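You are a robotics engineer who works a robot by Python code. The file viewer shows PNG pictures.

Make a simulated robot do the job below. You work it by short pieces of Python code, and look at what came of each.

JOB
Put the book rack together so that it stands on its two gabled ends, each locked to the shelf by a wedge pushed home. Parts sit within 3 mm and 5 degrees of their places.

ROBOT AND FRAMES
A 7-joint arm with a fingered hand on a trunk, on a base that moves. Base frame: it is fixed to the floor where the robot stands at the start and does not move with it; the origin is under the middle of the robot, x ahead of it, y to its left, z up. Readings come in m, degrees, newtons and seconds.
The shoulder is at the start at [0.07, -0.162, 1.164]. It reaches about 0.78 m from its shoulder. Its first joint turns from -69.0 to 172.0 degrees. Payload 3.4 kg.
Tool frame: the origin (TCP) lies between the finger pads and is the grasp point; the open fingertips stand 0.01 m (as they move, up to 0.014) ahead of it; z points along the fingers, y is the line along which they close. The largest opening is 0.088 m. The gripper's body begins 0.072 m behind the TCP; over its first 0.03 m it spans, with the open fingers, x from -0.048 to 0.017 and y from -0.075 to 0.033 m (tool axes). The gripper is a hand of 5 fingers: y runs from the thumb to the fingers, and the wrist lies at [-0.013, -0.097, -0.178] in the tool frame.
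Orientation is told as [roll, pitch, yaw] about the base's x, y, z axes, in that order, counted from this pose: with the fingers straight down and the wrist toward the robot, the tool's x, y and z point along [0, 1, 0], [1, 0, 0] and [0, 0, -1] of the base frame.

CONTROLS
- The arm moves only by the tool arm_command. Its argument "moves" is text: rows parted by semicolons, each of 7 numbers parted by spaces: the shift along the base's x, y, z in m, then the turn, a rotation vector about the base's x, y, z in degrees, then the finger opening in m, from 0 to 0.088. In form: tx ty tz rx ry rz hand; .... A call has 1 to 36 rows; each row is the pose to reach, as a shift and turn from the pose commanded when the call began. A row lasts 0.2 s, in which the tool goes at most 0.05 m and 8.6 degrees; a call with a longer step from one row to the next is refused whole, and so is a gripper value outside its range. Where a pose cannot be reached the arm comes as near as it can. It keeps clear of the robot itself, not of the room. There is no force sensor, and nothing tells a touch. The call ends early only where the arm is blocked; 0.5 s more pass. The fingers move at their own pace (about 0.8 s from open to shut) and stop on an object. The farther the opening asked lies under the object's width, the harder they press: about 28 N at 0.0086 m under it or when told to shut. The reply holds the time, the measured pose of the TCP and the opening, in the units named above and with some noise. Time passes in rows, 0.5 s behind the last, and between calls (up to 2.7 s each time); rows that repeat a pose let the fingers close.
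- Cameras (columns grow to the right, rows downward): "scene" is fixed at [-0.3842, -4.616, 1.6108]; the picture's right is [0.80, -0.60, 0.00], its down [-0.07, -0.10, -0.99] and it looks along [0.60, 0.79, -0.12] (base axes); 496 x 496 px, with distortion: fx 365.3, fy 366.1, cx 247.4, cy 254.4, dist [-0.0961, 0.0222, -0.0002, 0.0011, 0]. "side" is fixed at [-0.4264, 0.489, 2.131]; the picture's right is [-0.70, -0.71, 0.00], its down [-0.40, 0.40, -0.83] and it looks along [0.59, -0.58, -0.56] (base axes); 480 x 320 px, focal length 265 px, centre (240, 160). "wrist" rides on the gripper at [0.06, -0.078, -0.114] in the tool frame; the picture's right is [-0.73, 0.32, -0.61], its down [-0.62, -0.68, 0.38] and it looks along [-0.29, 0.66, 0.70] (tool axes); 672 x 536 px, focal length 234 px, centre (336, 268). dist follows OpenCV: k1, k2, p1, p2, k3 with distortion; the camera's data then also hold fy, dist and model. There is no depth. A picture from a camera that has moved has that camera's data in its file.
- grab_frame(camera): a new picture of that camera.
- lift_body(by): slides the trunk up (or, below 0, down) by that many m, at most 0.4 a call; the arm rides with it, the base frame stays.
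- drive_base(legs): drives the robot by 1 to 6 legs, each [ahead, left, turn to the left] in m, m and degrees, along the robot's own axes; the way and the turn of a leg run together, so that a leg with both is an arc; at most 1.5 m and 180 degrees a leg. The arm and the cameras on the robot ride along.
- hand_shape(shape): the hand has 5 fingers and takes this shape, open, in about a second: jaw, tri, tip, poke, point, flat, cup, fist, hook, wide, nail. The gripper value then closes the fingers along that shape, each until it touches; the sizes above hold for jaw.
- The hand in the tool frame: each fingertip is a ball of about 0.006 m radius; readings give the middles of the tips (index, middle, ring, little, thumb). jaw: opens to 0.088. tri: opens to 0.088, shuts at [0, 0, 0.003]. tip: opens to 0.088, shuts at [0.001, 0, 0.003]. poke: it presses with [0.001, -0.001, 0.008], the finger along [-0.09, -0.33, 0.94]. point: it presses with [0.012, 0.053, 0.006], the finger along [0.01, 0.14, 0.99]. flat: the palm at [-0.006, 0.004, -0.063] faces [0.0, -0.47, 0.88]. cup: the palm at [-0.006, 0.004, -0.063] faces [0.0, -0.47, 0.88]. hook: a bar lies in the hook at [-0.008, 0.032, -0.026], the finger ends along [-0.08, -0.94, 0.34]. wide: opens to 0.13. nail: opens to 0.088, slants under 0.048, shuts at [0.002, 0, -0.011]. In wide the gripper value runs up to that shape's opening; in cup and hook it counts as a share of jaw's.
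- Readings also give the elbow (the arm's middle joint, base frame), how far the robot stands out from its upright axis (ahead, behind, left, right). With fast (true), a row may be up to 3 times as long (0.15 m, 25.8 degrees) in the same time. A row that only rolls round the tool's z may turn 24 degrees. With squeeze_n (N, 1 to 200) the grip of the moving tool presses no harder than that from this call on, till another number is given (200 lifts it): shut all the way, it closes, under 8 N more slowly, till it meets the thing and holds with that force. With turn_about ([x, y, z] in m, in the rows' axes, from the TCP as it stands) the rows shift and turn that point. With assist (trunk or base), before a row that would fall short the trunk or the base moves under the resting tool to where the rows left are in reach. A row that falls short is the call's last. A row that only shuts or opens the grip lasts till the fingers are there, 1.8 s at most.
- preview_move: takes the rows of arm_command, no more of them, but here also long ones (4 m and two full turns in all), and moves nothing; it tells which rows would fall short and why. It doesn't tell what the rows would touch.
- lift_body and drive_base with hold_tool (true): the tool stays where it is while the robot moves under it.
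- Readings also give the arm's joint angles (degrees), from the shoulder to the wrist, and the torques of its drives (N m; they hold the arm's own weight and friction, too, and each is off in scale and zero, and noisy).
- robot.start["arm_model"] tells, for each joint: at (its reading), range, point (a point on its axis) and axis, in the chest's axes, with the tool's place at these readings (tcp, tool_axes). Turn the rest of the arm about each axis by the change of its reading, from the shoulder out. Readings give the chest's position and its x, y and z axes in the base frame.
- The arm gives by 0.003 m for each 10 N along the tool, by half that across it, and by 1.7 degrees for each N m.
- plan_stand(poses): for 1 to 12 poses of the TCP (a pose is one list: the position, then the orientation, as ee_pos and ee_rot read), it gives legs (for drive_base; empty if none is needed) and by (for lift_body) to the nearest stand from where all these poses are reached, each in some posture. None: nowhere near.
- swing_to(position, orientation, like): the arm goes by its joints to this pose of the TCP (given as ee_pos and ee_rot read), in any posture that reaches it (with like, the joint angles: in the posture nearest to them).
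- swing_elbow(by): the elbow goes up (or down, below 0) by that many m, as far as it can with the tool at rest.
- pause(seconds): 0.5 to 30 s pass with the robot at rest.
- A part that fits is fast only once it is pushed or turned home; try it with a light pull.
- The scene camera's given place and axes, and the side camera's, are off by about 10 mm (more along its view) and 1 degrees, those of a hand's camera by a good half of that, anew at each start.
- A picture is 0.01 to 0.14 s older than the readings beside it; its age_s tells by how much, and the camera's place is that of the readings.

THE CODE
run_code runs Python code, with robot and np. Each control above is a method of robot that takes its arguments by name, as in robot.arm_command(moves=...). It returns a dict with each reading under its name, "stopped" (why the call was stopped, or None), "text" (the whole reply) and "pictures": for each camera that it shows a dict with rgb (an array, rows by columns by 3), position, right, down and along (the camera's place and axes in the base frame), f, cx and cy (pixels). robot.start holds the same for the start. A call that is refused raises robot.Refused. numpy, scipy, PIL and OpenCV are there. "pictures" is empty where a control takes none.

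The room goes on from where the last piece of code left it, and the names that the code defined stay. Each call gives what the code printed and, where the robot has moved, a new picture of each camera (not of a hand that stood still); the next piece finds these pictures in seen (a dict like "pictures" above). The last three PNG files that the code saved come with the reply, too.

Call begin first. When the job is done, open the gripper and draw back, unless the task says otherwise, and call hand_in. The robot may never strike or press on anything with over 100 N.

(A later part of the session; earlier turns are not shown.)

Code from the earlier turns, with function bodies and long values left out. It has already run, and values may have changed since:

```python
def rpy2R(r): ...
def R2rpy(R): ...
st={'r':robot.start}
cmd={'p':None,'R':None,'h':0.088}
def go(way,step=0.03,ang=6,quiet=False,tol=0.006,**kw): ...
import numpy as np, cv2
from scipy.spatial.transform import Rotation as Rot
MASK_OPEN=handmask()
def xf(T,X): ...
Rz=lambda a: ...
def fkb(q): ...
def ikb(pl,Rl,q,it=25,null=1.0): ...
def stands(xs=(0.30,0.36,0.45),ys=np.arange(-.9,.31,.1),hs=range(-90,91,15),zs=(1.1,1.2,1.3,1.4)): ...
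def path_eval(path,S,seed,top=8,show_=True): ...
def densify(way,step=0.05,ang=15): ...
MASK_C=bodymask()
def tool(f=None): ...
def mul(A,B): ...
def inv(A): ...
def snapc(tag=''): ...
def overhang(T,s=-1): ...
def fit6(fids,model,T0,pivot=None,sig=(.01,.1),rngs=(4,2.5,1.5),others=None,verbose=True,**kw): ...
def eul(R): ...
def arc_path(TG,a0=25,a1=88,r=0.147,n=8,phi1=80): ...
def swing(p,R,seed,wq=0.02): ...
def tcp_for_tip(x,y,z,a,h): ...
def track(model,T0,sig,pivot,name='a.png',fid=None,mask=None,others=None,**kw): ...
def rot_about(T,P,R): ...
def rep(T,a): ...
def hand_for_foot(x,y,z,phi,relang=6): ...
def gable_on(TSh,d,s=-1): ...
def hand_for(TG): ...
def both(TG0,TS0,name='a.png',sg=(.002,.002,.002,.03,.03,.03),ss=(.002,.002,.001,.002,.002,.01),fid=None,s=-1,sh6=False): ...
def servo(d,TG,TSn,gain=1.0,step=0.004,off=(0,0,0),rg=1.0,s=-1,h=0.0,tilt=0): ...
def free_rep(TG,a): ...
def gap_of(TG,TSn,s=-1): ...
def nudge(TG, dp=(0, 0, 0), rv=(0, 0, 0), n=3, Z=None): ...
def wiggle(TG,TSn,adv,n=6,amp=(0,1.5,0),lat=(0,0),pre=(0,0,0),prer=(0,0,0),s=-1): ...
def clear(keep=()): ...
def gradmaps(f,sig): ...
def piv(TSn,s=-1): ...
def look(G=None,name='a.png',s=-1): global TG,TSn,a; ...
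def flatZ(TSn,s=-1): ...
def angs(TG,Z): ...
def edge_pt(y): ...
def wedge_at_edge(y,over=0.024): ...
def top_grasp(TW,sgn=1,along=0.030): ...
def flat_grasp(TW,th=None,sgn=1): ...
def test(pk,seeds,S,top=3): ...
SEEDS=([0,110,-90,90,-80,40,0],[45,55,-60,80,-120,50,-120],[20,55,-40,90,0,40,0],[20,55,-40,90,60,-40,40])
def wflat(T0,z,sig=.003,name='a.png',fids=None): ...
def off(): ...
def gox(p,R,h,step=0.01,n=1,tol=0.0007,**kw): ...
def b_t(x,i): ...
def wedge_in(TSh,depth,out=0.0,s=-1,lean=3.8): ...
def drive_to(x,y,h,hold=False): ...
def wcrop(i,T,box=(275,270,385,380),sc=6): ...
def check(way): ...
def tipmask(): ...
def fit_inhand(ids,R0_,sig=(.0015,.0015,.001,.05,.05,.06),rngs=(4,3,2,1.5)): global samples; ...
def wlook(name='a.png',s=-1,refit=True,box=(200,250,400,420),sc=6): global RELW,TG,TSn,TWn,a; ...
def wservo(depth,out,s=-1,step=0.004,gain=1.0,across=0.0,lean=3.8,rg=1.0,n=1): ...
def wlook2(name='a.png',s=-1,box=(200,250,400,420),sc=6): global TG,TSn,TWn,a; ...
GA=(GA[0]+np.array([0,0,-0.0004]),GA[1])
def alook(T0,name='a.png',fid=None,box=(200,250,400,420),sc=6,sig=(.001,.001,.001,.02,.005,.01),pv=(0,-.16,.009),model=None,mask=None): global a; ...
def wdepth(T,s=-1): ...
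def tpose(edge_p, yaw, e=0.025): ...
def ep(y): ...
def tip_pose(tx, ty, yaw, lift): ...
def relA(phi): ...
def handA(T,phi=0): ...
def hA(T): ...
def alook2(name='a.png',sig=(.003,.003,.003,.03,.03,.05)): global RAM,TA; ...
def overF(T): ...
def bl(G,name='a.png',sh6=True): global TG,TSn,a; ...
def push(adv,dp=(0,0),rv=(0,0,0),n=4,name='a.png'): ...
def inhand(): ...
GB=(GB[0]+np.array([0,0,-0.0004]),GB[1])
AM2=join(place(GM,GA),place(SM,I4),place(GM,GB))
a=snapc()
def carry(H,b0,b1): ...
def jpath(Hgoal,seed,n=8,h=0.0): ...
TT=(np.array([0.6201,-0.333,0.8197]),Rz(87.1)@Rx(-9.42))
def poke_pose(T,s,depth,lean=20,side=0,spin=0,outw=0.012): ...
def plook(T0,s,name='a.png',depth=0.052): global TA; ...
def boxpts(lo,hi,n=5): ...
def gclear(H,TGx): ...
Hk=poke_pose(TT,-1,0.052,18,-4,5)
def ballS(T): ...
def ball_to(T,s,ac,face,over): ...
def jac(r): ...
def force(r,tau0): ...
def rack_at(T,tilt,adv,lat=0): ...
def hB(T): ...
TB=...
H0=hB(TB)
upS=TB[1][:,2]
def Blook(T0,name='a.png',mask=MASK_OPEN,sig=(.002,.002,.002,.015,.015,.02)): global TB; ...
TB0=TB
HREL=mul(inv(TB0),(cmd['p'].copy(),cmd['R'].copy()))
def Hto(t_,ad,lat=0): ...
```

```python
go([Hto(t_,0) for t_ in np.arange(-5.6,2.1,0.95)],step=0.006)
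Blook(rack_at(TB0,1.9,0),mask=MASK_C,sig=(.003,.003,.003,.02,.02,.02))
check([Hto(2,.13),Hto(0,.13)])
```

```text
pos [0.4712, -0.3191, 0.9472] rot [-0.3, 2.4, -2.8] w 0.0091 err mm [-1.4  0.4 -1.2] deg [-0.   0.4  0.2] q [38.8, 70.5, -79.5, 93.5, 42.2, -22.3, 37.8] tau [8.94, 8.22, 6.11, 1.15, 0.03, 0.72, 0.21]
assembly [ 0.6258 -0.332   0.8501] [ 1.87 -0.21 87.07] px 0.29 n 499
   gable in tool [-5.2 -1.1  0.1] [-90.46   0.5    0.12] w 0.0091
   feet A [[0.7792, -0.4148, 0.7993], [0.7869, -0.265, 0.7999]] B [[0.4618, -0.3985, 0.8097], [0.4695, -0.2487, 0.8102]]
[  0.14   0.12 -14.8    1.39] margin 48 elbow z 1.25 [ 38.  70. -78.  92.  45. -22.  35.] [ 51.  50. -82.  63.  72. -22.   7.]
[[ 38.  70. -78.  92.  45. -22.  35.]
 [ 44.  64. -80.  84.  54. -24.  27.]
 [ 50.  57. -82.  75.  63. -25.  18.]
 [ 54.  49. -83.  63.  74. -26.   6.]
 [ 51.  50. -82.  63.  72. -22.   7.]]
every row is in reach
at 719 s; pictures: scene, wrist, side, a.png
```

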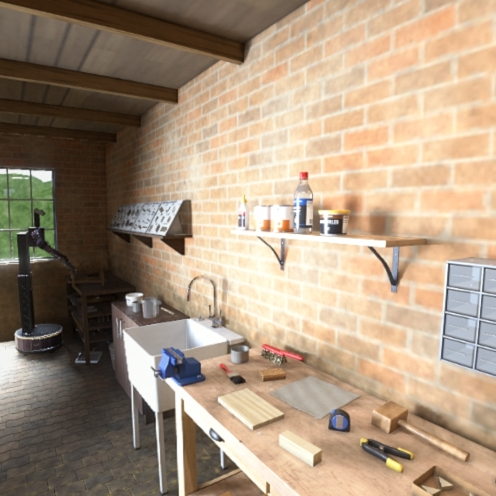

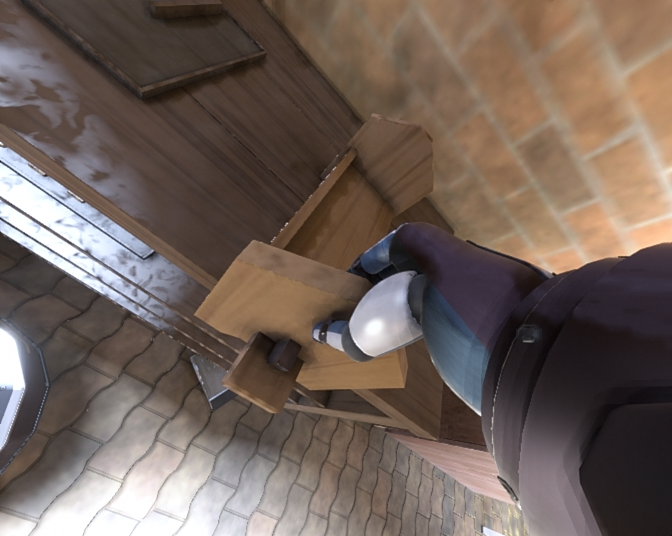

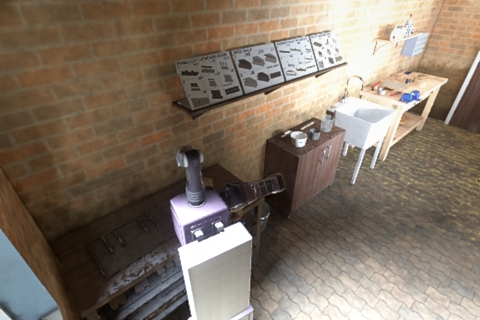

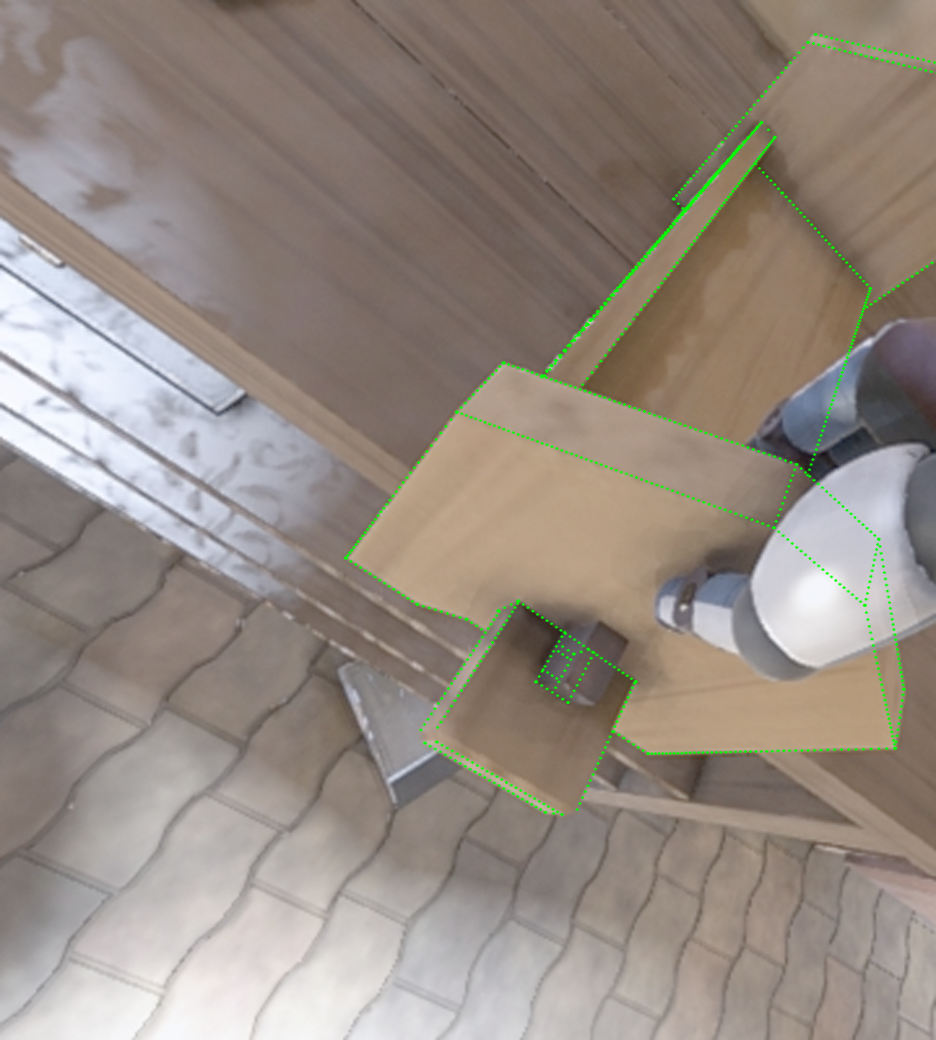

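```python
go([Hto(2,0.03)],step=0.005)
Blook(rack_at(TB0,1.9,0.029),None,mask=MASK_C,sig=(.003,.003,.003,.02,.02,.03))
if not st['r']['bad'] and abs(eul(TB[1])[2]-87.1)<3:
    go([Hto(2,0.065)],step=0.005)
    Blook((TB[0]+rack_at(TB0,2,0.035)[0]-rack_at(TB0,2,0)[0],TB[1]),mask=MASK_C,sig=(.003,.003,.003,.02,.02,.03))
```

```text
pos [0.5005, -0.3219, 0.9472] rot [-0.3, 2.2, -2.9] w 0.0077 err mm [-2.1 -0.9 -1.2] deg [-0.   0.2  0.1] q [43.3, 66.2, -81.1, 88.1, 48.7, -23.6, 31.9] tau [11.06, 7.2, 6.92, 1.19, -0.07, 1.06, 0.18]
assembly [ 0.6544 -0.3371  0.8507] [ 1.81 -0.21 86.11] px 0.25 n 494
   gable in tool [-4.9 -2.  -0.2] [-90.37   0.58   1.02] w 0.0077
   feet A [[0.8065, -0.4224, 0.8001], [0.8167, -0.2728, 0.8006]] B [[0.4894, -0.4009, 0.8101], [0.4996, -0.2512, 0.8107]]
pos [0.5371, -0.3232, 0.9473] rot [-0.3, 2.2, -2.9] w 0.0073 err mm [-0.4 -0.5 -1.1] deg [-0.   0.2  0.1] q [48.9, 60.8, -84.6, 80.8, 55.8, -23.8, 26.0] tau [12.0, 6.3, 6.9, 0.75, -0.15, 1.16, 0.15]
assembly [ 0.6893 -0.341   0.8509] [ 1.87 -0.16 85.02] px 0.20 n 495
   gable in tool [-5.4 -2.4  0.1] [-90.3    0.56   2.11] w 0.0073
   feet A [[0.8397, -0.4293, 0.8001], [0.8527, -0.2798, 0.8006]] B [[0.523, -0.4017, 0.8105], [0.5361, -0.2523, 0.811]]
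at 723 s; pictures: scene, wrist, side, a.png
```

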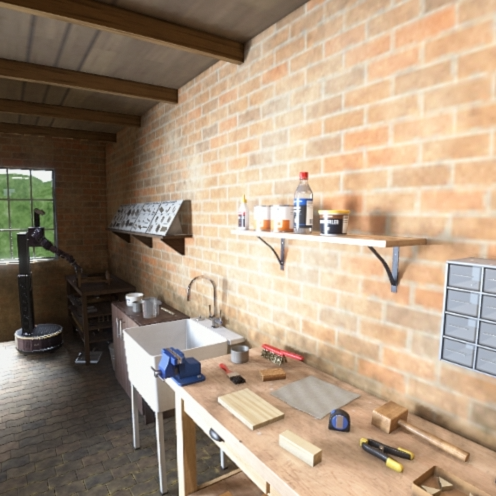

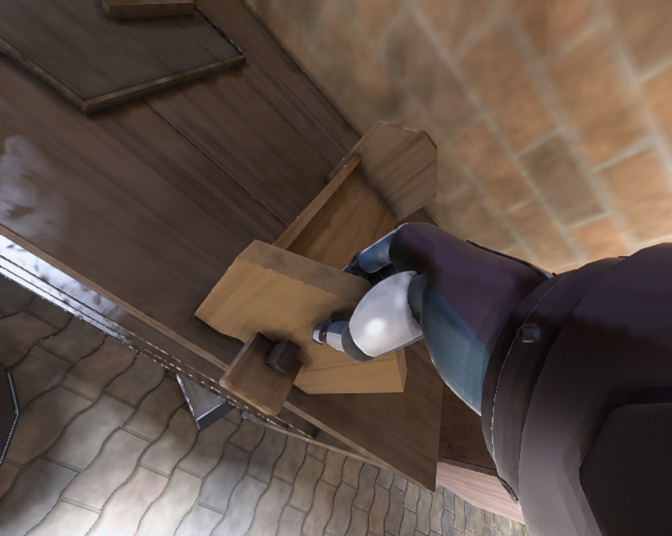

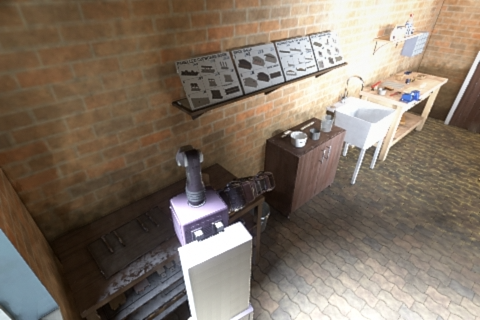

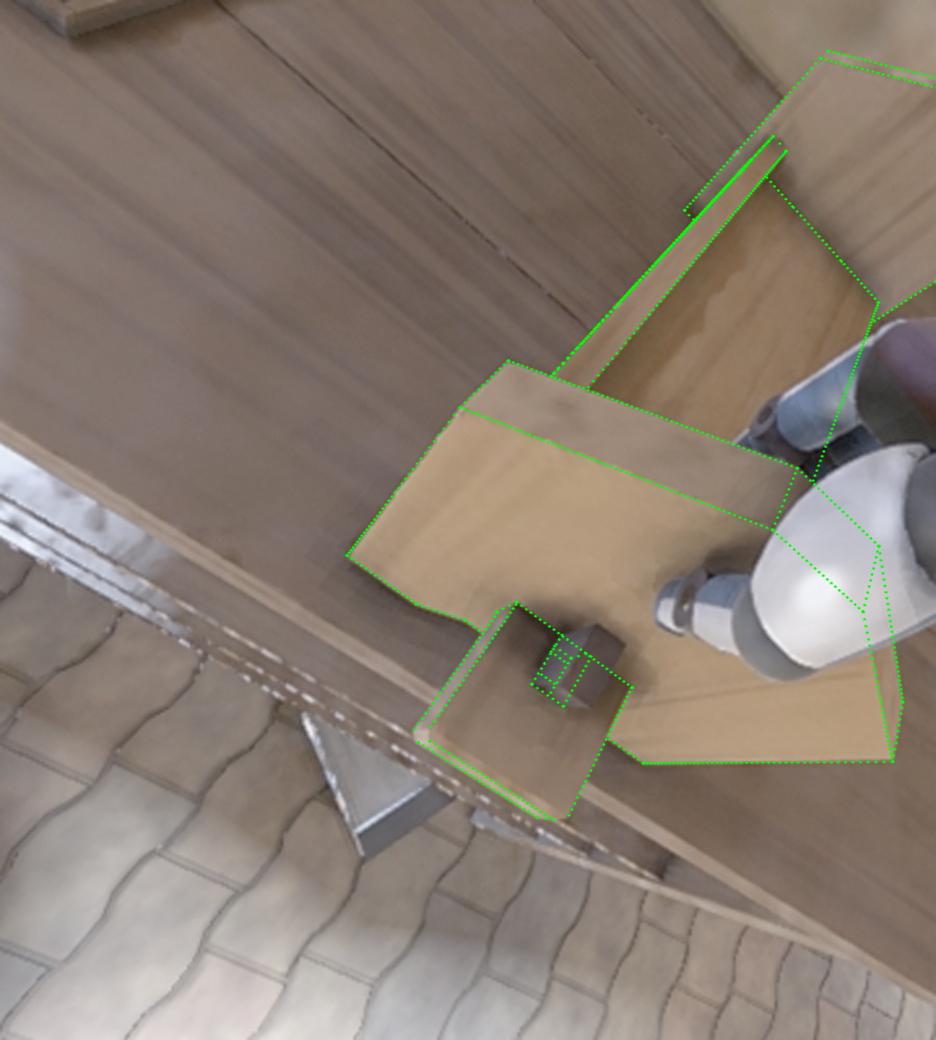

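```python
go([Hto(2,0.095,-0.003)],step=0.005)
Blook((TB[0]+rack_at(TB0,2,0.03,-0.003)[0]-rack_at(TB0,2,0)[0],TB[1]),None,mask=MASK_C,sig=(.003,.003,.003,.02,.02,.03))
if not st['r']['bad'] and abs(eul(TB[1])[2]-87.1)<5:
    go([Hto(2,0.125,-0.006)],step=0.005)
    Blook((TB[0]+rack_at(TB0,2,0.03,-0.003)[0]-rack_at(TB0,2,0)[0],TB[1]),mask=MASK_C,sig=(.003,.003,.003,.02,.02,.03))
```

```text
pos [0.5672, -0.3275, 0.9481] rot [-0.3, 2.3, -3.0] w 0.0079 err mm [-0.2 -0.3 -0.3] deg [-0.   0.3 -0. ] q [52.3, 55.9, -85.8, 73.0, 64.1, -24.1, 18.0] tau [13.22, 4.83, 6.88, 0.65, -0.14, 1.24, 0.19]
assembly [ 0.7188 -0.3466  0.8509] [ 2.01 -0.41 84.52] px 0.21 n 494
   gable in tool [-4.4 -2.5  0.1] [-90.22   0.85   2.48] w 0.0079
   feet A [[0.8683, -0.4359, 0.7994], [0.8826, -0.2866, 0.8005]] B [[0.5519, -0.4056, 0.8105], [0.5663, -0.2563, 0.8116]]
pos [0.5955, -0.3323, 0.9471] rot [-0.4, 2.2, -2.9] w 0.0083 err mm [-1.7 -0.6 -1.3] deg [-0.1  0.2  0.1] q [54.5, 50.4, -85.8, 63.8, 73.2, -24.8, 8.2] tau [14.46, 4.56, 6.59, 0.38, 0.08, 1.28, 0.12]
assembly [ 0.7487 -0.3531  0.8502] [ 1.72 -0.28 83.86] px 0.19 n 459
   gable in tool [-4.6 -2.6  0.3] [-90.43   0.82   3.16] w 0.0083
   feet A [[0.8974, -0.4443, 0.7996], [0.9134, -0.2952, 0.8004]] B [[0.5814, -0.4104, 0.8092], [0.5974, -0.2612, 0.8099]]
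at 727 s; pictures: scene, wrist, side, a.png
```

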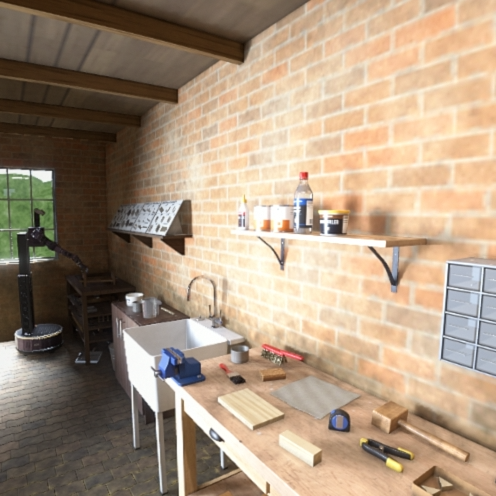

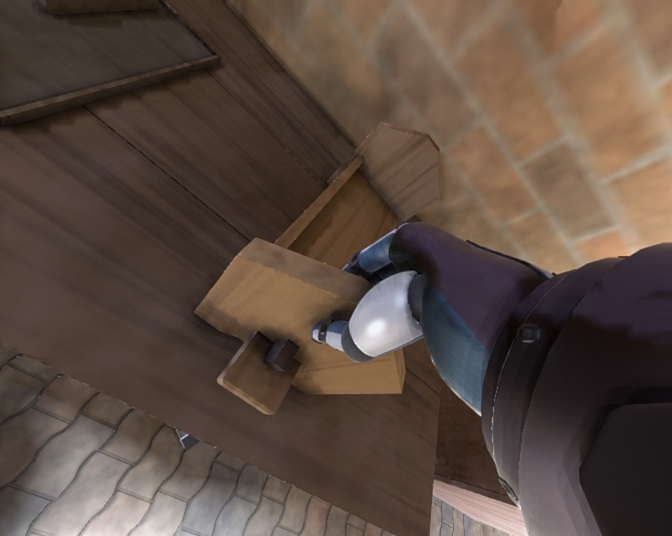

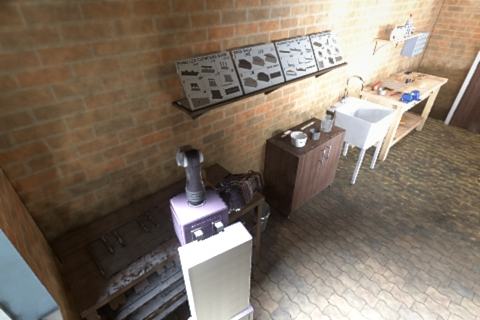

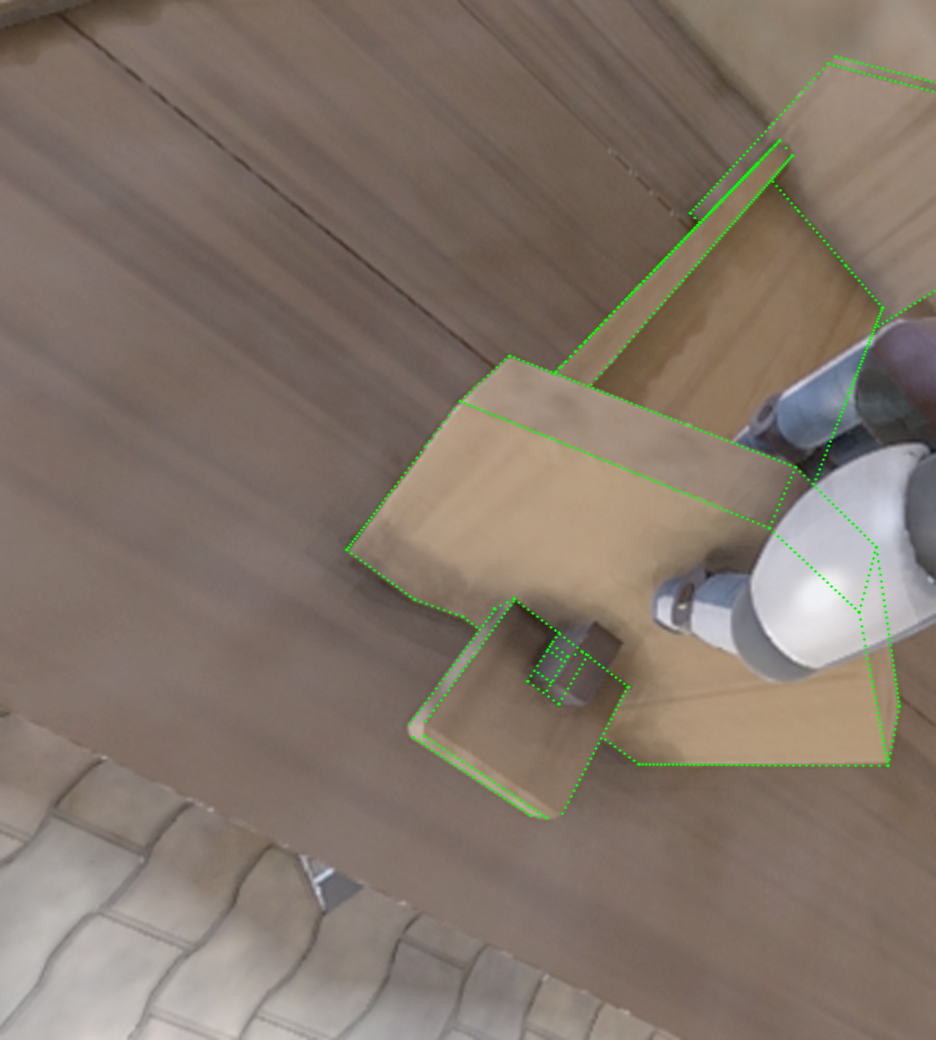

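```python
go([Hto(t_,0.125,-0.006) for t_ in (1.5,1.0,0.5,0.1,-0.2)],step=0.002)
Blook(rack_at(TB,0,0),None,mask=MASK_C,sig=(.003,.003,.003,.02,.02,.03))
if abs(eul(TB[1])[0])<0.5:
    go([(cmd['p'],cmd['R'],0.02,2),(cmd['p'],cmd['R'],0.055,3)])
    Blook(TB,mask=MASK_OPEN)
```

```text
pos [0.5915, -0.3314, 0.9379] rot [-0.2, -0.3, -3.1] w 0.0083 err mm [-0.2  0.1  1.9] deg [ 0.  -0.1 -0.1] q [52.1, 50.9, -85.3, 64.1, 71.0, -20.5, 9.6] tau [9.05, 4.78, 3.58, 1.21, 0.27, 0.15, 0.24]
assembly [ 0.7481 -0.3534  0.846 ] [-0.2  -0.32 83.81] px 0.20 n 457
   gable in tool [-5.1 -1.6  0.4] [-89.92   0.6    3.11] w 0.0083
   feet A [[0.8983, -0.4449, 0.8007], [0.9144, -0.2958, 0.8016]] B [[0.5821, -0.4106, 0.7996], [0.5983, -0.2615, 0.8004]]
pos [0.591, -0.3304, 0.9338] rot [-0.1, -0.1, -3.1] w 0.0551 err mm [-0.7  1.1 -2.2] deg [ 0.1  0.1 -0.1] q [51.8, 50.6, -85.3, 63.6, 71.2, -20.2, 9.4] tau [9.79, 5.47, 4.22, 0.88, 0.01, 0.38, 0.07]
assembly [ 0.748  -0.3523  0.8445] [-0.01 -0.18 83.89] px 0.25 n 439
   gable in tool [-5.4 -0.8 -2.2] [-89.88   0.34   3.01] w 0.0551
   feet A [[0.8982, -0.4437, 0.7989], [0.9141, -0.2945, 0.7994]] B [[0.582, -0.4099, 0.7989], [0.598, -0.2607, 0.7993]]
at 732 s; pictures: scene, wrist, side, a.png
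```

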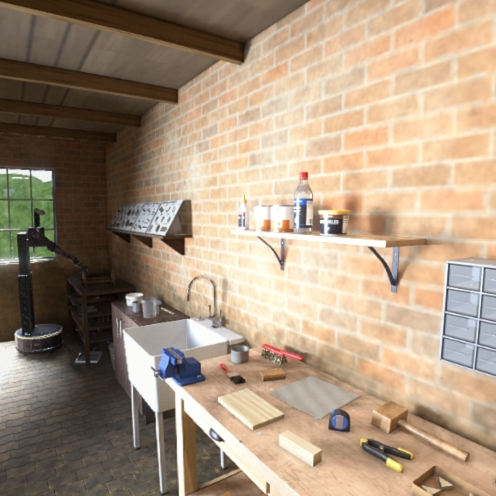

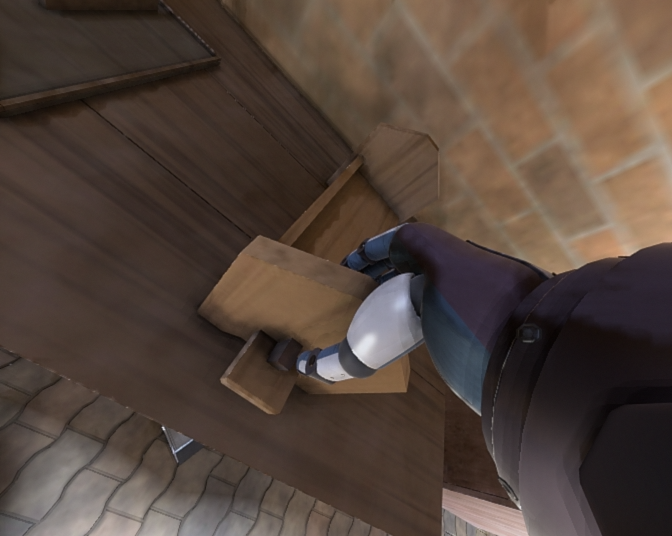

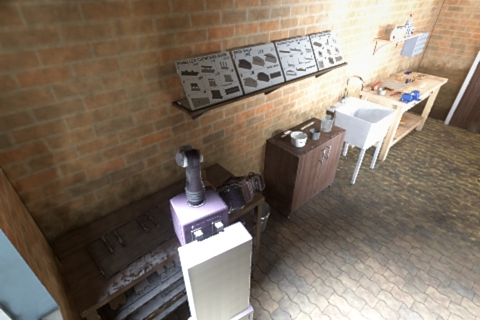

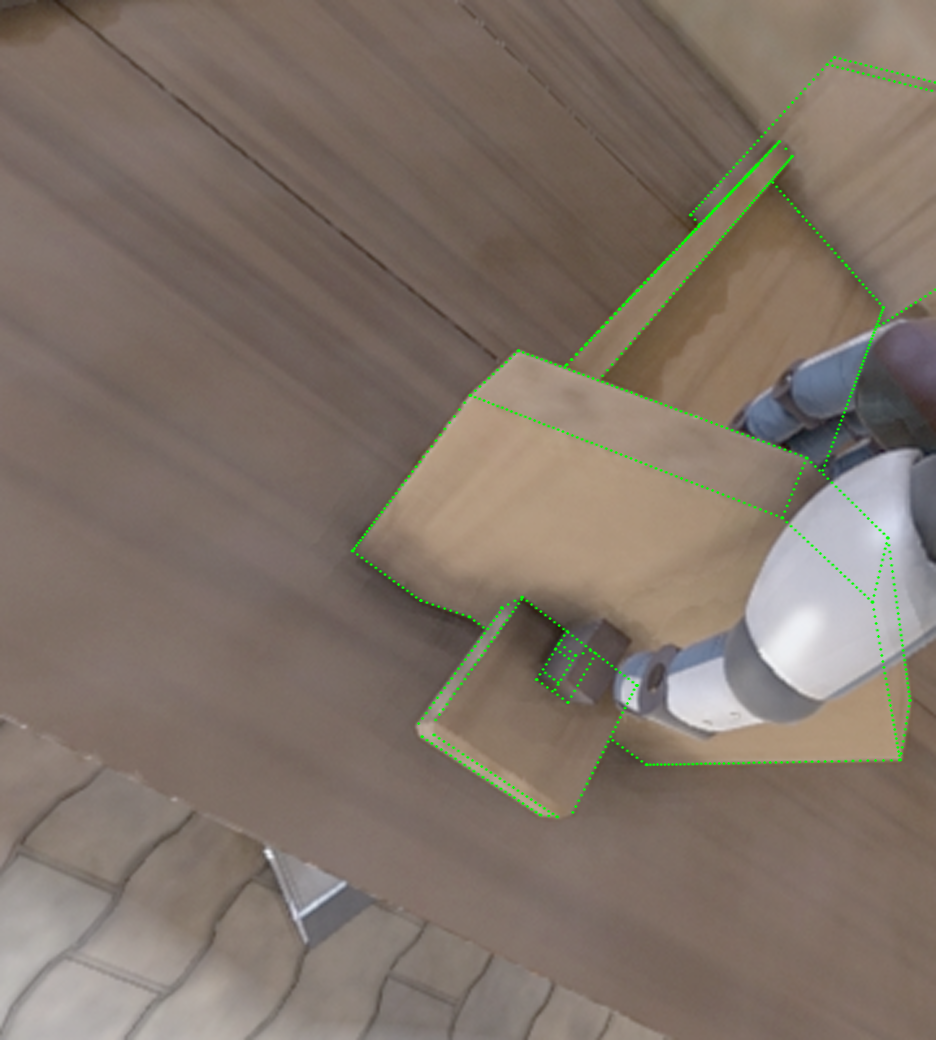

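```python
go([(cmd['p']+[0,0,0.05],cmd['R'],0.055),(cmd['p']+[-0.02,0,0.12],cmd['R'],0.055)],step=0.02)
Blook(TB,mask=MASK_OPEN)
TF=(np.r_[TB[0][:2],0.8454],Rz(eul(TB[1])[2]))
upS=TF[1][:,2];outS=TF[1][:,1];acS=TF[1][:,0]
Hk2=poke_pose(TF,1,0.052,18,-4,5);print(Hk2[0],R2rpy(Hk2[1]),gclear(Hk2,mul(TF,GB)))
way=[(Hk2[0]+upS*0.14+outS*0.03,Hk2[1]),(Hk2[0]+upS*0.06+outS*0.025,Hk2[1]),(Hk2[0]+upS*0.008,Hk2[1]),(Hk2[0]-upS*0.02,Hk2[1])]
S=stands(xs=(0.33,0.38,0.44),ys=np.arange(-.4,.31,.1),hs=range(-90,91,15),zs=(1.1,1.2,1.3,1.4))
S=S[np.hypot(S[:,0]-.414,S[:,1]+.502)>0.32]
test(densify(way,0.06),[st['r']['joint angles'],[-4,20,12,88,-29,-43,97]]+list(SEEDS),S,2)
```

```text
pos [0.5706, -0.3299, 1.0544] rot [-0.3, -0.3, -3.0] w 0.0551 err mm [-1.1  1.6 -1.6] deg [-0.1 -0.1 -0. ] q [61.7, 66.2, -82.8, 89.6, 64.5, -35.6, 21.4] tau [9.32, 4.05, 5.18, 0.62, 0.04, 0.46, 0.01]
assembly [ 0.749  -0.3528  0.845 ] [-0.19 -0.08 83.91] px 0.19 n 310
   gable in tool [ -4.3  19.3 118.7] [-89.89   0.38   3.05] w 0.0551
   feet A [[0.8993, -0.4442, 0.8], [0.9152, -0.2951, 0.8002]] B [[0.5831, -0.4105, 0.799], [0.599, -0.2613, 0.7992]]
[ 0.5678 -0.3321  0.8941] [  25.0243  -19.9128 -110.146 ] -6.8697918294810965
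[ 0.2  0.1 75.   1.4] margin 36 elbow z 1.20 [ -27.   75. -111.  101.   22.  -42.  -87.] [ -23.   51. -105.   55.   63.  -31. -128.]
[ 0.19 -0.   90.    1.4 ] margin 34 elbow z 1.20 [ -26.   72. -110.  110.   26.  -40.  -80.] [ -21.   51. -105.   66.   70.  -30. -121.]
[ 0.09  0.2  30.    1.1 ] margin 29 elbow z 1.02 [ 85.  26.  79. 109. -69. -45.   4.] [ 75.  24. 105.  98. -58. -23.   7.]
[ 0.09  0.2  45.    1.3 ] margin 28 elbow z 1.05 [ 23.  29. 108.  98. -44. -53.  37.] [ 15.  28. 113.  62. -68. -31.  78.]
[ 0.08 -0.1  90.    1.4 ] margin 39 elbow z 1.23 [ -18.   91. -100.  105. -113.   38.   53.] [-14.  61. -97.  57. -85.  41.  22.]
[ 0.08 -0.   75.    1.4 ] margin 36 elbow z 1.23 [ -17.   92.  -98.  102. -125.   44.   51.] [ -11.   61.  -97.   53. -100.   43.   22.]
[ 0.08 -0.1  90.    1.4 ] margin 39 elbow z 1.23 [ -19.   91.  -98.  105. -113.   38.   53.] [-15.  61. -97.  57. -85.  41.  22.]
[ 0.08 -0.   75.    1.4 ] margin 36 elbow z 1.23 [ -17.   92.  -98.  102. -125.   44.   51.] [ -11.   61.  -97.   53. -100.   43.   22.]
[ 0.08 -0.1  90.    1.4 ] margin 39 elbow z 1.23 [ -23.   91.  -95.  105. -113.   38.   53.] [-15.  61. -96.  57. -86.  42.  22.]
[ 0.08 -0.   75.    1.4 ] margin 36 elbow z 1.23 [ -20.   92.  -94.  102. -125.   44.   51.] [ -12.   61.  -96.   53. -100.   43.   22.]
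[ 0.19 -0.   90.    1.4 ] margin 34 elbow z 1.20 [ -31.   73. -103.  110.   27.  -41.  -83.] [ -22.   51. -105.   66.   70.  -30. -122.]
[ 0.08 -0.   90.    1.3 ] margin 32 elbow z 1.19 [ -31.   92. -114.  108.   18.  -19.  -83.] [ -25.   70. -108.   74.   82.  -20. -140.]
at 734 s; pictures: scene, wrist, side, a.png
```

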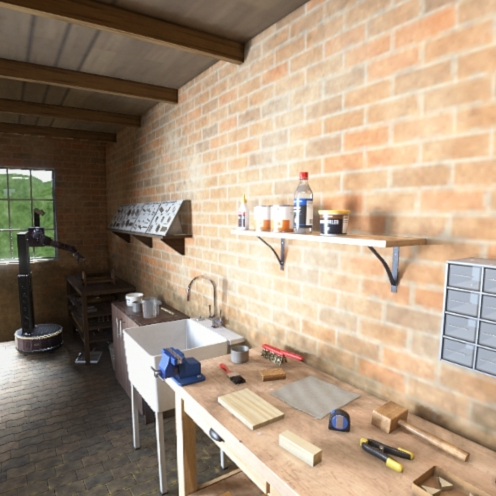

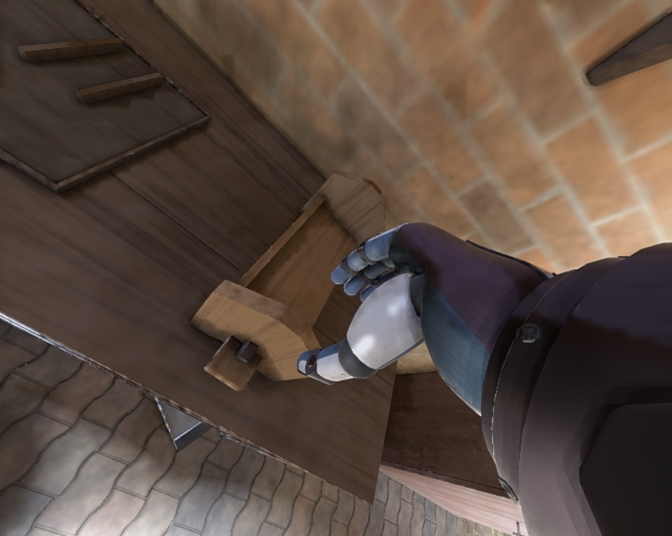

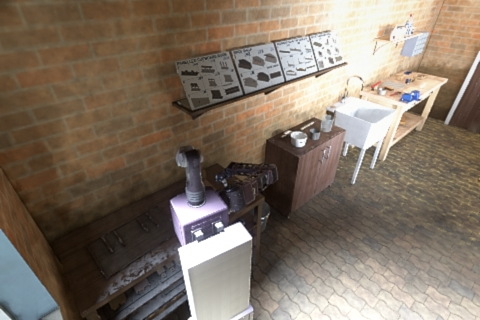

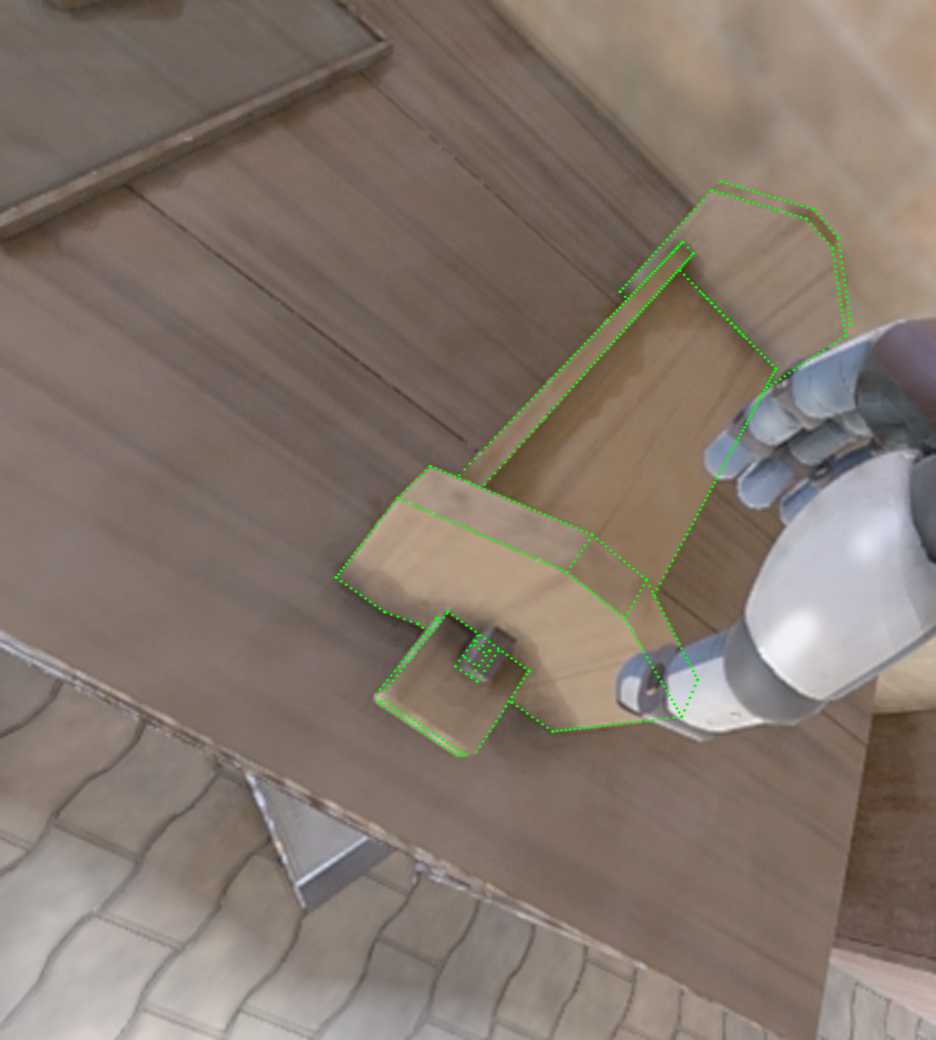

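```python
print('same clearance figure as on wedge 1:',gclear(Hk,mul(TT,GA)))
way=[(Hk2[0]+upS*0.20+outS*0.03,Hk2[1]),(Hk2[0]+upS*0.06+outS*0.025,Hk2[1]),(Hk2[0]+upS*0.008,Hk2[1]),(Hk2[0]-upS*0.02,Hk2[1])]
S=np.array([[x,y,h,z] for x in (.14,.18) for y in (0.0,.05,.1,.15) for h in (45,60,75,90) for z in (1.35,1.40,1.45)])
sc,Qs=path_eval(densify(way,0.06),S,[-27,75,-111,101,22,-42,-87],10)
```

```text
same clearance figure as on wedge 1: -6.869791829480982
[ 0.18  0.1  75.    1.4 ] margin 35 elbow z 1.21 [ -31.   84. -111.  109.   13.  -40.  -82.] [ -23.   51. -105.   52.   68.  -30. -134.]
[ 0.14  0.1  75.    1.35] margin 33 elbow z 1.20 [ -32.   94. -114.  110.    7.  -32.  -80.] [ -22.   62. -106.   63.   64.  -28. -132.]
[ 0.18  0.15 60.    1.4 ] margin 31 elbow z 1.22 [ -25.   95. -106.  108.   20.  -44. -104.] [ -15.   57. -104.   51.   59.  -36. -141.]
[ 0.14  0.05 75.    1.4 ] margin 31 elbow z 1.22 [ -25.   94. -107.  113.   28.  -40. -101.] [ -16.   58. -103.   57.   72.  -36. -141.]
[ 0.18  0.05 90.    1.4 ] margin 30 elbow z 1.19 [ -36.   73. -114.  109.    5.  -36.  -62.] [ -27.   44. -108.   51.   82.  -22. -133.]
[ 0.18  0.15 60.    1.35] margin 30 elbow z 1.22 [ -27.  102. -109.  114.   12.  -42.  -98.] [ -16.   69. -102.   69.   47.  -40. -130.]
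[ 0.14  0.15 60.    1.35] margin 30 elbow z 1.22 [ -25.  105. -107.  109.   21.  -36. -109.] [ -14.   69. -102.   62.   56.  -37. -142.]
[ 0.14  0.   90.    1.4 ] margin 29 elbow z 1.21 [ -31.   84. -111.  113.   20.  -31.  -80.] [ -23.   51. -103.   56.   87.  -28. -143.]
[ 0.18  0.1  75.    1.35] margin 29 elbow z 1.20 [ -34.   90. -115.  115.    2.  -40.  -74.] [ -23.   62. -106.   70.   52.  -32. -117.]
[ 0.14  0.15 75.    1.35] margin 28 elbow z 1.18 [ -37.   85. -117.   99.   -7.  -29.  -63.] [ -28.   54. -111.   47.   81.  -18. -144.]
at 734 s; pictures: none, as the robot has not moved
```

```python
bA=np.array(st['r']['robot x, y, heading']);bZ=np.array([0.18,0.10,75.])
HU=(Hk2[0]+upS*0.22+outS*0.03,Hk2[1])
HA_=(cmd['p']+[0,0,0.04],cmd['R'].copy())
from scipy.spatial.transform import Slerp
sl=Slerp([0,1],Rot.from_matrix([HA_[1],HU[1]]))
q=np.array([st['r']['joint angles']],float);N_=4
stg=[]
for k in range(1,N_+1):
    u=k/N_;b=bA+(bZ-bA)*u;H=(HA_[0]+(HU[0]-HA_[0])*u,sl(u).as_matrix());stg.append((b,H))
for u in np.linspace(0,1,17):
    b=bA+(bZ-bA)*u;H=(HA_[0]+(HU[0]-HA_[0])*u,sl(u).as_matrix());c=np.array([b[0],b[1],1.39]);Rc=Rz(b[2])
    q,err,pts=ikb((Rc.T@(H[0]-c))[None],(Rc.T@H[1])[None],q,15)
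    if int(round(u*16))%2==0: print(np.round(b,2),np.round(q[0]),np.round(err,4),'elbow',np.round(Rc@pts[0,3]+c,2),'wrist',np.round(Rc@pts[0,5]+c,2))
```

```text
[  0.14   0.12 -14.8 ] [ 67.  68. -82.  92.  70. -40.  18.] [0.] elbow [ 0.22 -0.35  1.34] wrist [ 0.47 -0.34  1.27]
[ 0.14  0.12 -3.58] [ 56.  88. -80. 106.  46. -35.  55.] [0.] elbow [ 0.22 -0.35  1.37] wrist [ 0.46 -0.31  1.27]
[0.15 0.12 7.65] [ 48. 104. -86. 115.  17. -37. 100.] [0.] elbow [ 0.25 -0.34  1.42] wrist [ 0.45 -0.29  1.26]
[ 0.15  0.11 18.87] [  51.  115. -102.  122.    2.  -46.  129.] [0.] elbow [ 0.28 -0.32  1.45] wrist [ 0.44 -0.26  1.25]
[ 0.16  0.11 30.1 ] [  60.  126. -118.  125.   -1.  -56.  143.] [0.] elbow [ 0.3  -0.29  1.46] wrist [ 0.44 -0.24  1.25]
[ 0.16  0.11 41.32] [  67.  137. -130.  125.    0.  -64.  152.] [0.] elbow [ 0.32 -0.27  1.46] wrist [ 0.45 -0.21  1.24]
[ 0.17  0.11 52.55] [  70.  147. -136.  123.    5.  -69.  162.] [0.] elbow [ 0.34 -0.24  1.46] wrist [ 0.47 -0.19  1.23]
[ 0.17  0.1  63.78] [  68.  147. -143.  119.   12.  -71.  172.] [0.0743] elbow [ 0.41 -0.2   1.46] wrist [ 0.5  -0.16  1.22]
[ 0.18  0.1  75.  ] [  71.  147. -147.  115.   21.  -74.  172.] [0.2028] elbow [ 0.46 -0.16  1.45] wrist [ 0.55 -0.11  1.21]
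at 734 s; pictures: none, as the robot has not moved
```

```python
q0=np.array(st['r']['joint angles'],float);c=np.array([bZ[0],bZ[1],1.39]);Rc=Rz(bZ[2])
q1,err,_=ikb((Rc.T@(HU[0]-c))[None],(Rc.T@HU[1])[None],np.array([[-31,84,-111,109,13,-40,-82.]]),30,null=0.3);print(np.round(q1),err)
for u in np.linspace(0,1,9):
    b=bA+(bZ-bA)*u;c=np.array([b[0],b[1],1.39]);Rc=Rz(b[2]);p_,R_,pts,_=fkb((q0+(q1[0]-q0)*u)[None])
    print(np.round(b,2),'tcp',np.round(Rc@p_[0]+c,2),np.round(R2rpy(Rc@R_[0])),'elbow',np.round(Rc@pts[0,3]+c,2))
S=np.array([[x,y,h,z] for x in (.10,.15,.20) for y in (-.1,0.0,.1,.2,.28) for h in (-60,-45,-30,-15,0,15,30) for z in (1.15,1.25,1.35,1.45)])
for sd in ([60,70,-85,95,40,-40,130],[20,60,-40,100,-10,-50,130],[-4,20,12,88,-29,-43,97],[60,100,-100,110,0,-50,140]):
    path_eval(densify(way,0.06),S,sd,2)
```

```text
[[ -33.   87. -113.  112.    6.  -40.  -77.]] [0.]
[  0.14   0.12 -14.8 ] tcp [ 0.57 -0.33  1.06] [-1. -0. -3.] elbow [ 0.23 -0.34  1.32]
[ 0.14  0.12 -3.58] tcp [ 0.55 -0.26  0.96] [-10.  15.  22.] elbow [ 0.29 -0.33  1.3 ]
[0.15 0.12 7.65] tcp [ 0.5  -0.22  0.89] [-10.  31.  50.] elbow [ 0.35 -0.3   1.29]
[ 0.15  0.11 18.87] tcp [ 0.46 -0.22  0.86] [ 0. 43. 87.] elbow [ 0.41 -0.27  1.29]
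[ 0.16  0.11 30.1 ] tcp [ 0.42 -0.24  0.86] [ 20.  45. 131.] elbow [ 0.46 -0.24  1.3 ]
[ 0.16  0.11 41.32] tcp [ 0.41 -0.27  0.89] [ 35.  34. 171.] elbow [ 0.52 -0.19  1.31]
[ 0.17  0.11 52.55] tcp [ 0.43 -0.31  0.95] [  39.   18. -159.] elbow [ 0.57 -0.13  1.32]
[ 0.17  0.1  63.78] tcp [ 0.47 -0.33  1.02] [  36.   -2. -134.] elbow [ 0.61 -0.07  1.34]
[ 0.18  0.1  75.  ] tcp [ 0.54 -0.33  1.11] [  25.  -20. -110.] elbow [0.64 0.02 1.36]
[ 0.1   0.28 30.    1.15] margin 12 elbow z 1.18 [ 24. 134. -74.  93.  62. -57. 140.] [  45.  103. -102.   78.   41.  -60.  160.]
[ 0.15  0.28 15.    1.15] margin 9 elbow z 1.17 [ 15. 132. -54. 104.  58. -65. 144.] [ 17.  97. -63.  89.  33. -72. 159.]
[ 0.1   0.28 30.    1.15] margin 12 elbow z 1.18 [ 22. 135. -74.  93.  63. -56. 141.] [  45.  103. -102.   78.   41.  -60.  160.]
[ 0.15  0.28 15.    1.15] margin 9 elbow z 1.17 [ 15. 132. -54. 104.  58. -65. 144.] [ 17.  97. -63.  89.  33. -72. 159.]
[ 0.1   0.2  30.    1.15] margin 29 elbow z 1.05 [ 87.  26.  77. 110. -69. -46.   1.] [ 69.  24. 112.  95. -50. -19.   4.]
[ 0.1   0.28 30.    1.25] margin 27 elbow z 1.05 [ 51.  38.  89.  94. -52. -54.  19.] [ 38.  34. 113.  60. -77. -20.  58.]
[ 0.1   0.28 30.    1.15] margin 12 elbow z 1.18 [ 24. 134. -74.  93.  62. -57. 140.] [  45.  103. -102.   78.   41.  -60.  160.]
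[ 0.15  0.28 15.    1.15] margin 9 elbow z 1.17 [ 15. 132. -54. 104.  58. -65. 144.] [ 17.  97. -63.  89.  33. -72. 159.]
at 734 s; pictures: none, as the robot has not moved
```

```python
def stage(u,ub=None):
    ub=u if ub is None else ub
    b=bA+(bZ-bA)*ub
    rp=np.array([0,0,-3.])+(np.r_[R2rpy(HU[1])[:2],R2rpy(HU[1])[2]+360]-np.array([0,0,-3.]))*u
    rp[1]+=PB*np.sin(np.pi*u)
    p=HA_[0]+(HU[0]-HA_[0])*u+DP*np.sin(np.pi*u)
    return b,(p,rpy2R(rp))
for PB,DP in ((0,np.zeros(3)),(20,np.array([0.03,0,-0.02]))):
  for pw in (1,0.6):
    q=np.array([st['r']['joint angles']],float);print(PB,pw)
    for i,u in enumerate(np.linspace(0,1,33)):
        b,H=stage(u,u**pw);c=np.array([b[0],b[1],1.39]);Rc=Rz(b[2])
        q,err,pts=ikb((Rc.T@(H[0]-c))[None],(Rc.T@H[1])[None],q,15)
        if i%4==0: print(np.round(b,2),np.round(q[0]),np.round(err,4),'elbow',np.round(Rc@pts[0,3]+c,2),'wrist',np.round(Rc@pts[0,5]+c,2))
```

```text
0 1
[  0.14   0.12 -14.8 ] [ 67.  68. -82.  91.  70. -40.  18.] [0.] elbow [ 0.22 -0.35  1.34] wrist [ 0.47 -0.34  1.27]
[ 0.14  0.12 -3.58] [ 55.  82. -74.  81. 124. -43. -53.] [0.] elbow [ 0.24 -0.35  1.36] wrist [ 0.49 -0.4   1.27]
[0.15 0.12 7.65] [ 37.  86. -62.  60. 145. -73. -96.] [0.] elbow [ 0.32 -0.33  1.36] wrist [ 0.54 -0.44  1.27]
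[ 0.15  0.11 18.87] [  50.   83.  -80.   31.  143.  -81. -128.] [0.2018] elbow [ 0.42 -0.28  1.35] wrist [ 0.6  -0.46  1.28]
[ 0.16  0.11 30.1 ] [  64.   85. -109.   20.  134.  -81. -160.] [0.3258] elbow [ 0.49 -0.23  1.36] wrist [ 0.67 -0.42  1.31]
[ 0.16  0.11 41.32] [  22.   98.  -94.   49.  138.  -81. -172.] [0.1526] elbow [ 0.52 -0.2   1.4 ] wrist [ 0.7  -0.33  1.26]
[ 0.17  0.11 52.55] [  38.  111. -117.   78.  115.  -78. -172.] [0.0475] elbow [ 0.53 -0.17  1.45] wrist [ 0.67 -0.24  1.24]
[ 0.17  0.1  63.78] [   5.  109. -120.  101.   96.  -34. -168.] [0.] elbow [ 0.61 -0.06  1.47] wrist [ 0.6  -0.18  1.24]
[ 0.18  0.1  75.  ] [ -32.   87. -114.  112.    6.  -40.  -76.] [0.] elbow [0.64 0.02 1.36] wrist [ 0.51 -0.16  1.23]
0 0.6
[  0.14   0.12 -14.8 ] [ 67.  68. -82.  91.  70. -40.  18.] [0.] elbow [ 0.22 -0.35  1.34] wrist [ 0.47 -0.34  1.27]
[ 0.15  0.12 10.99] [  75.  103. -105.   85.  141.  -38.  -67.] [0.] elbow [ 0.26 -0.34  1.39] wrist [ 0.49 -0.4   1.27]
[ 0.16  0.11 24.29] [  97.  110. -122.   61.  145.  -76. -100.] [0.] elbow [ 0.33 -0.31  1.37] wrist [ 0.54 -0.44  1.27]
[ 0.16  0.11 35.05] [ 107.  103. -144.   24.  146.  -81. -136.] [0.2424] elbow [ 0.45 -0.26  1.35] wrist [ 0.6  -0.46  1.29]
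[ 0.17  0.11 44.45] [ 104.  102. -147.   15.  129.  -81. -167.] [0.345] elbow [ 0.51 -0.2   1.36] wrist [ 0.67 -0.41  1.32]
[ 0.17  0.11 52.93] [  75.  108. -146.   41.  135.  -81. -172.] [0.1827] elbow [ 0.53 -0.18  1.39] wrist [ 0.7  -0.34  1.27]
[ 0.17  0.1  60.76] [  60.  120. -135.   75.  109.  -81. -172.] [0.0573] elbow [ 0.52 -0.16  1.44] wrist [ 0.67 -0.24  1.24]
[ 0.18  0.1  68.09] [  13.  107. -134.   99.  100.  -29. -171.] [0.] elbow [ 0.62 -0.04  1.46] wrist [ 0.6  -0.18  1.24]
[ 0.18  0.1  75.  ] [ -33.   87. -114.  112.    6.  -40.  -76.] [0.] elbow [0.64 0.02 1.36] wrist [ 0.51 -0.16  1.23]
20 1
[  0.14   0.12 -14.8 ] [ 67.  68. -82.  91.  70. -40.  18.] [0.] elbow [ 0.22 -0.35  1.34] wrist [ 0.47 -0.34  1.27]
[ 0.14  0.12 -3.58] [ 63.  77. -80.  77. 113. -50. -44.] [0.] elbow [ 0.27 -0.34  1.35] wrist [ 0.52 -0.39  1.28]
[0.15 0.12 7.65] [ 63.  82. -84.  62. 127. -70. -82.] [0.] elbow [ 0.35 -0.32  1.36] wrist [ 0.58 -0.41  1.27]
[ 0.15  0.11 18.87] [  67.   87.  -96.   54.  129.  -81. -112.] [0.0201] elbow [ 0.41 -0.29  1.37] wrist [ 0.63 -0.39  1.27]
[ 0.16  0.11 30.1 ] [  28.   96.  -75.   56.  133.  -81. -141.] [0.0314] elbow [ 0.46 -0.26  1.4 ] wrist [ 0.66 -0.36  1.27]
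[ 0.16  0.11 41.32] [  30.  106.  -97.   67.  133.  -77. -166.] [0.] elbow [ 0.5  -0.21  1.44] wrist [ 0.68 -0.31  1.27]
[ 0.17  0.11 52.55] [  47.  117. -118.   83.  109.  -69. -172.] [0.0208] elbow [ 0.51 -0.19  1.46] wrist [ 0.66 -0.25  1.26]
[ 0.17  0.1  63.78] [  11.  111. -126.  101.   96.  -28. -169.] [0.] elbow [ 0.6  -0.07  1.48] wrist [ 0.6  -0.19  1.25]
[ 0.18  0.1  75.  ] [ -32.   87. -114.  112.    6.  -40.  -76.] [0.] elbow [0.64 0.02 1.36] wrist [ 0.51 -0.16  1.23]
20 0.6
[  0.14   0.12 -14.8 ] [ 67.  68. -82.  91.  70. -40.  18.] [0.] elbow [ 0.22 -0.35  1.34] wrist [ 0.47 -0.34  1.27]
[ 0.15  0.12 10.99] [ 57.  98. -88.  83. 132. -40. -56.] [0.] elbow [ 0.3  -0.33  1.4 ] wrist [ 0.52 -0.39  1.28]
[ 0.16  0.11 24.29] [  74.  103. -110.   65.  142.  -65.  -92.] [0.] elbow [ 0.37 -0.3   1.39] wrist [ 0.58 -0.41  1.27]
[ 0.16  0.11 35.05] [  68.  105. -117.   54.  146.  -79. -124.] [0.] elbow [ 0.44 -0.26  1.4 ] wrist [ 0.63 -0.39  1.27]
[ 0.17  0.11 44.45] [  63.  108. -125.   53.  144.  -81. -152.] [0.0088] elbow [ 0.49 -0.22  1.41] wrist [ 0.66 -0.36  1.27]
[ 0.17  0.11 52.93] [  64.  116. -129.   62.  128.  -79. -170.] [0.] elbow [ 0.5  -0.2   1.43] wrist [ 0.68 -0.31  1.27]
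[ 0.17  0.1  60.76] [  62.  127. -131.   79.  105.  -72. -172.] [0.0348] elbow [ 0.5  -0.18  1.45] wrist [ 0.66 -0.25  1.26]
[ 0.18  0.1  68.09] [  26.  113. -142.   99.   96.  -28. -171.] [0.] elbow [ 0.6  -0.06  1.47] wrist [ 0.6  -0.19  1.25]
[ 0.18  0.1  75.  ] [ -33.   87. -114.  112.    6.  -40.  -76.] [0.] elbow [0.64 0.02 1.36] wrist [ 0.51 -0.16  1.23]
at 734 s; pictures: none, as the robot has not moved
```

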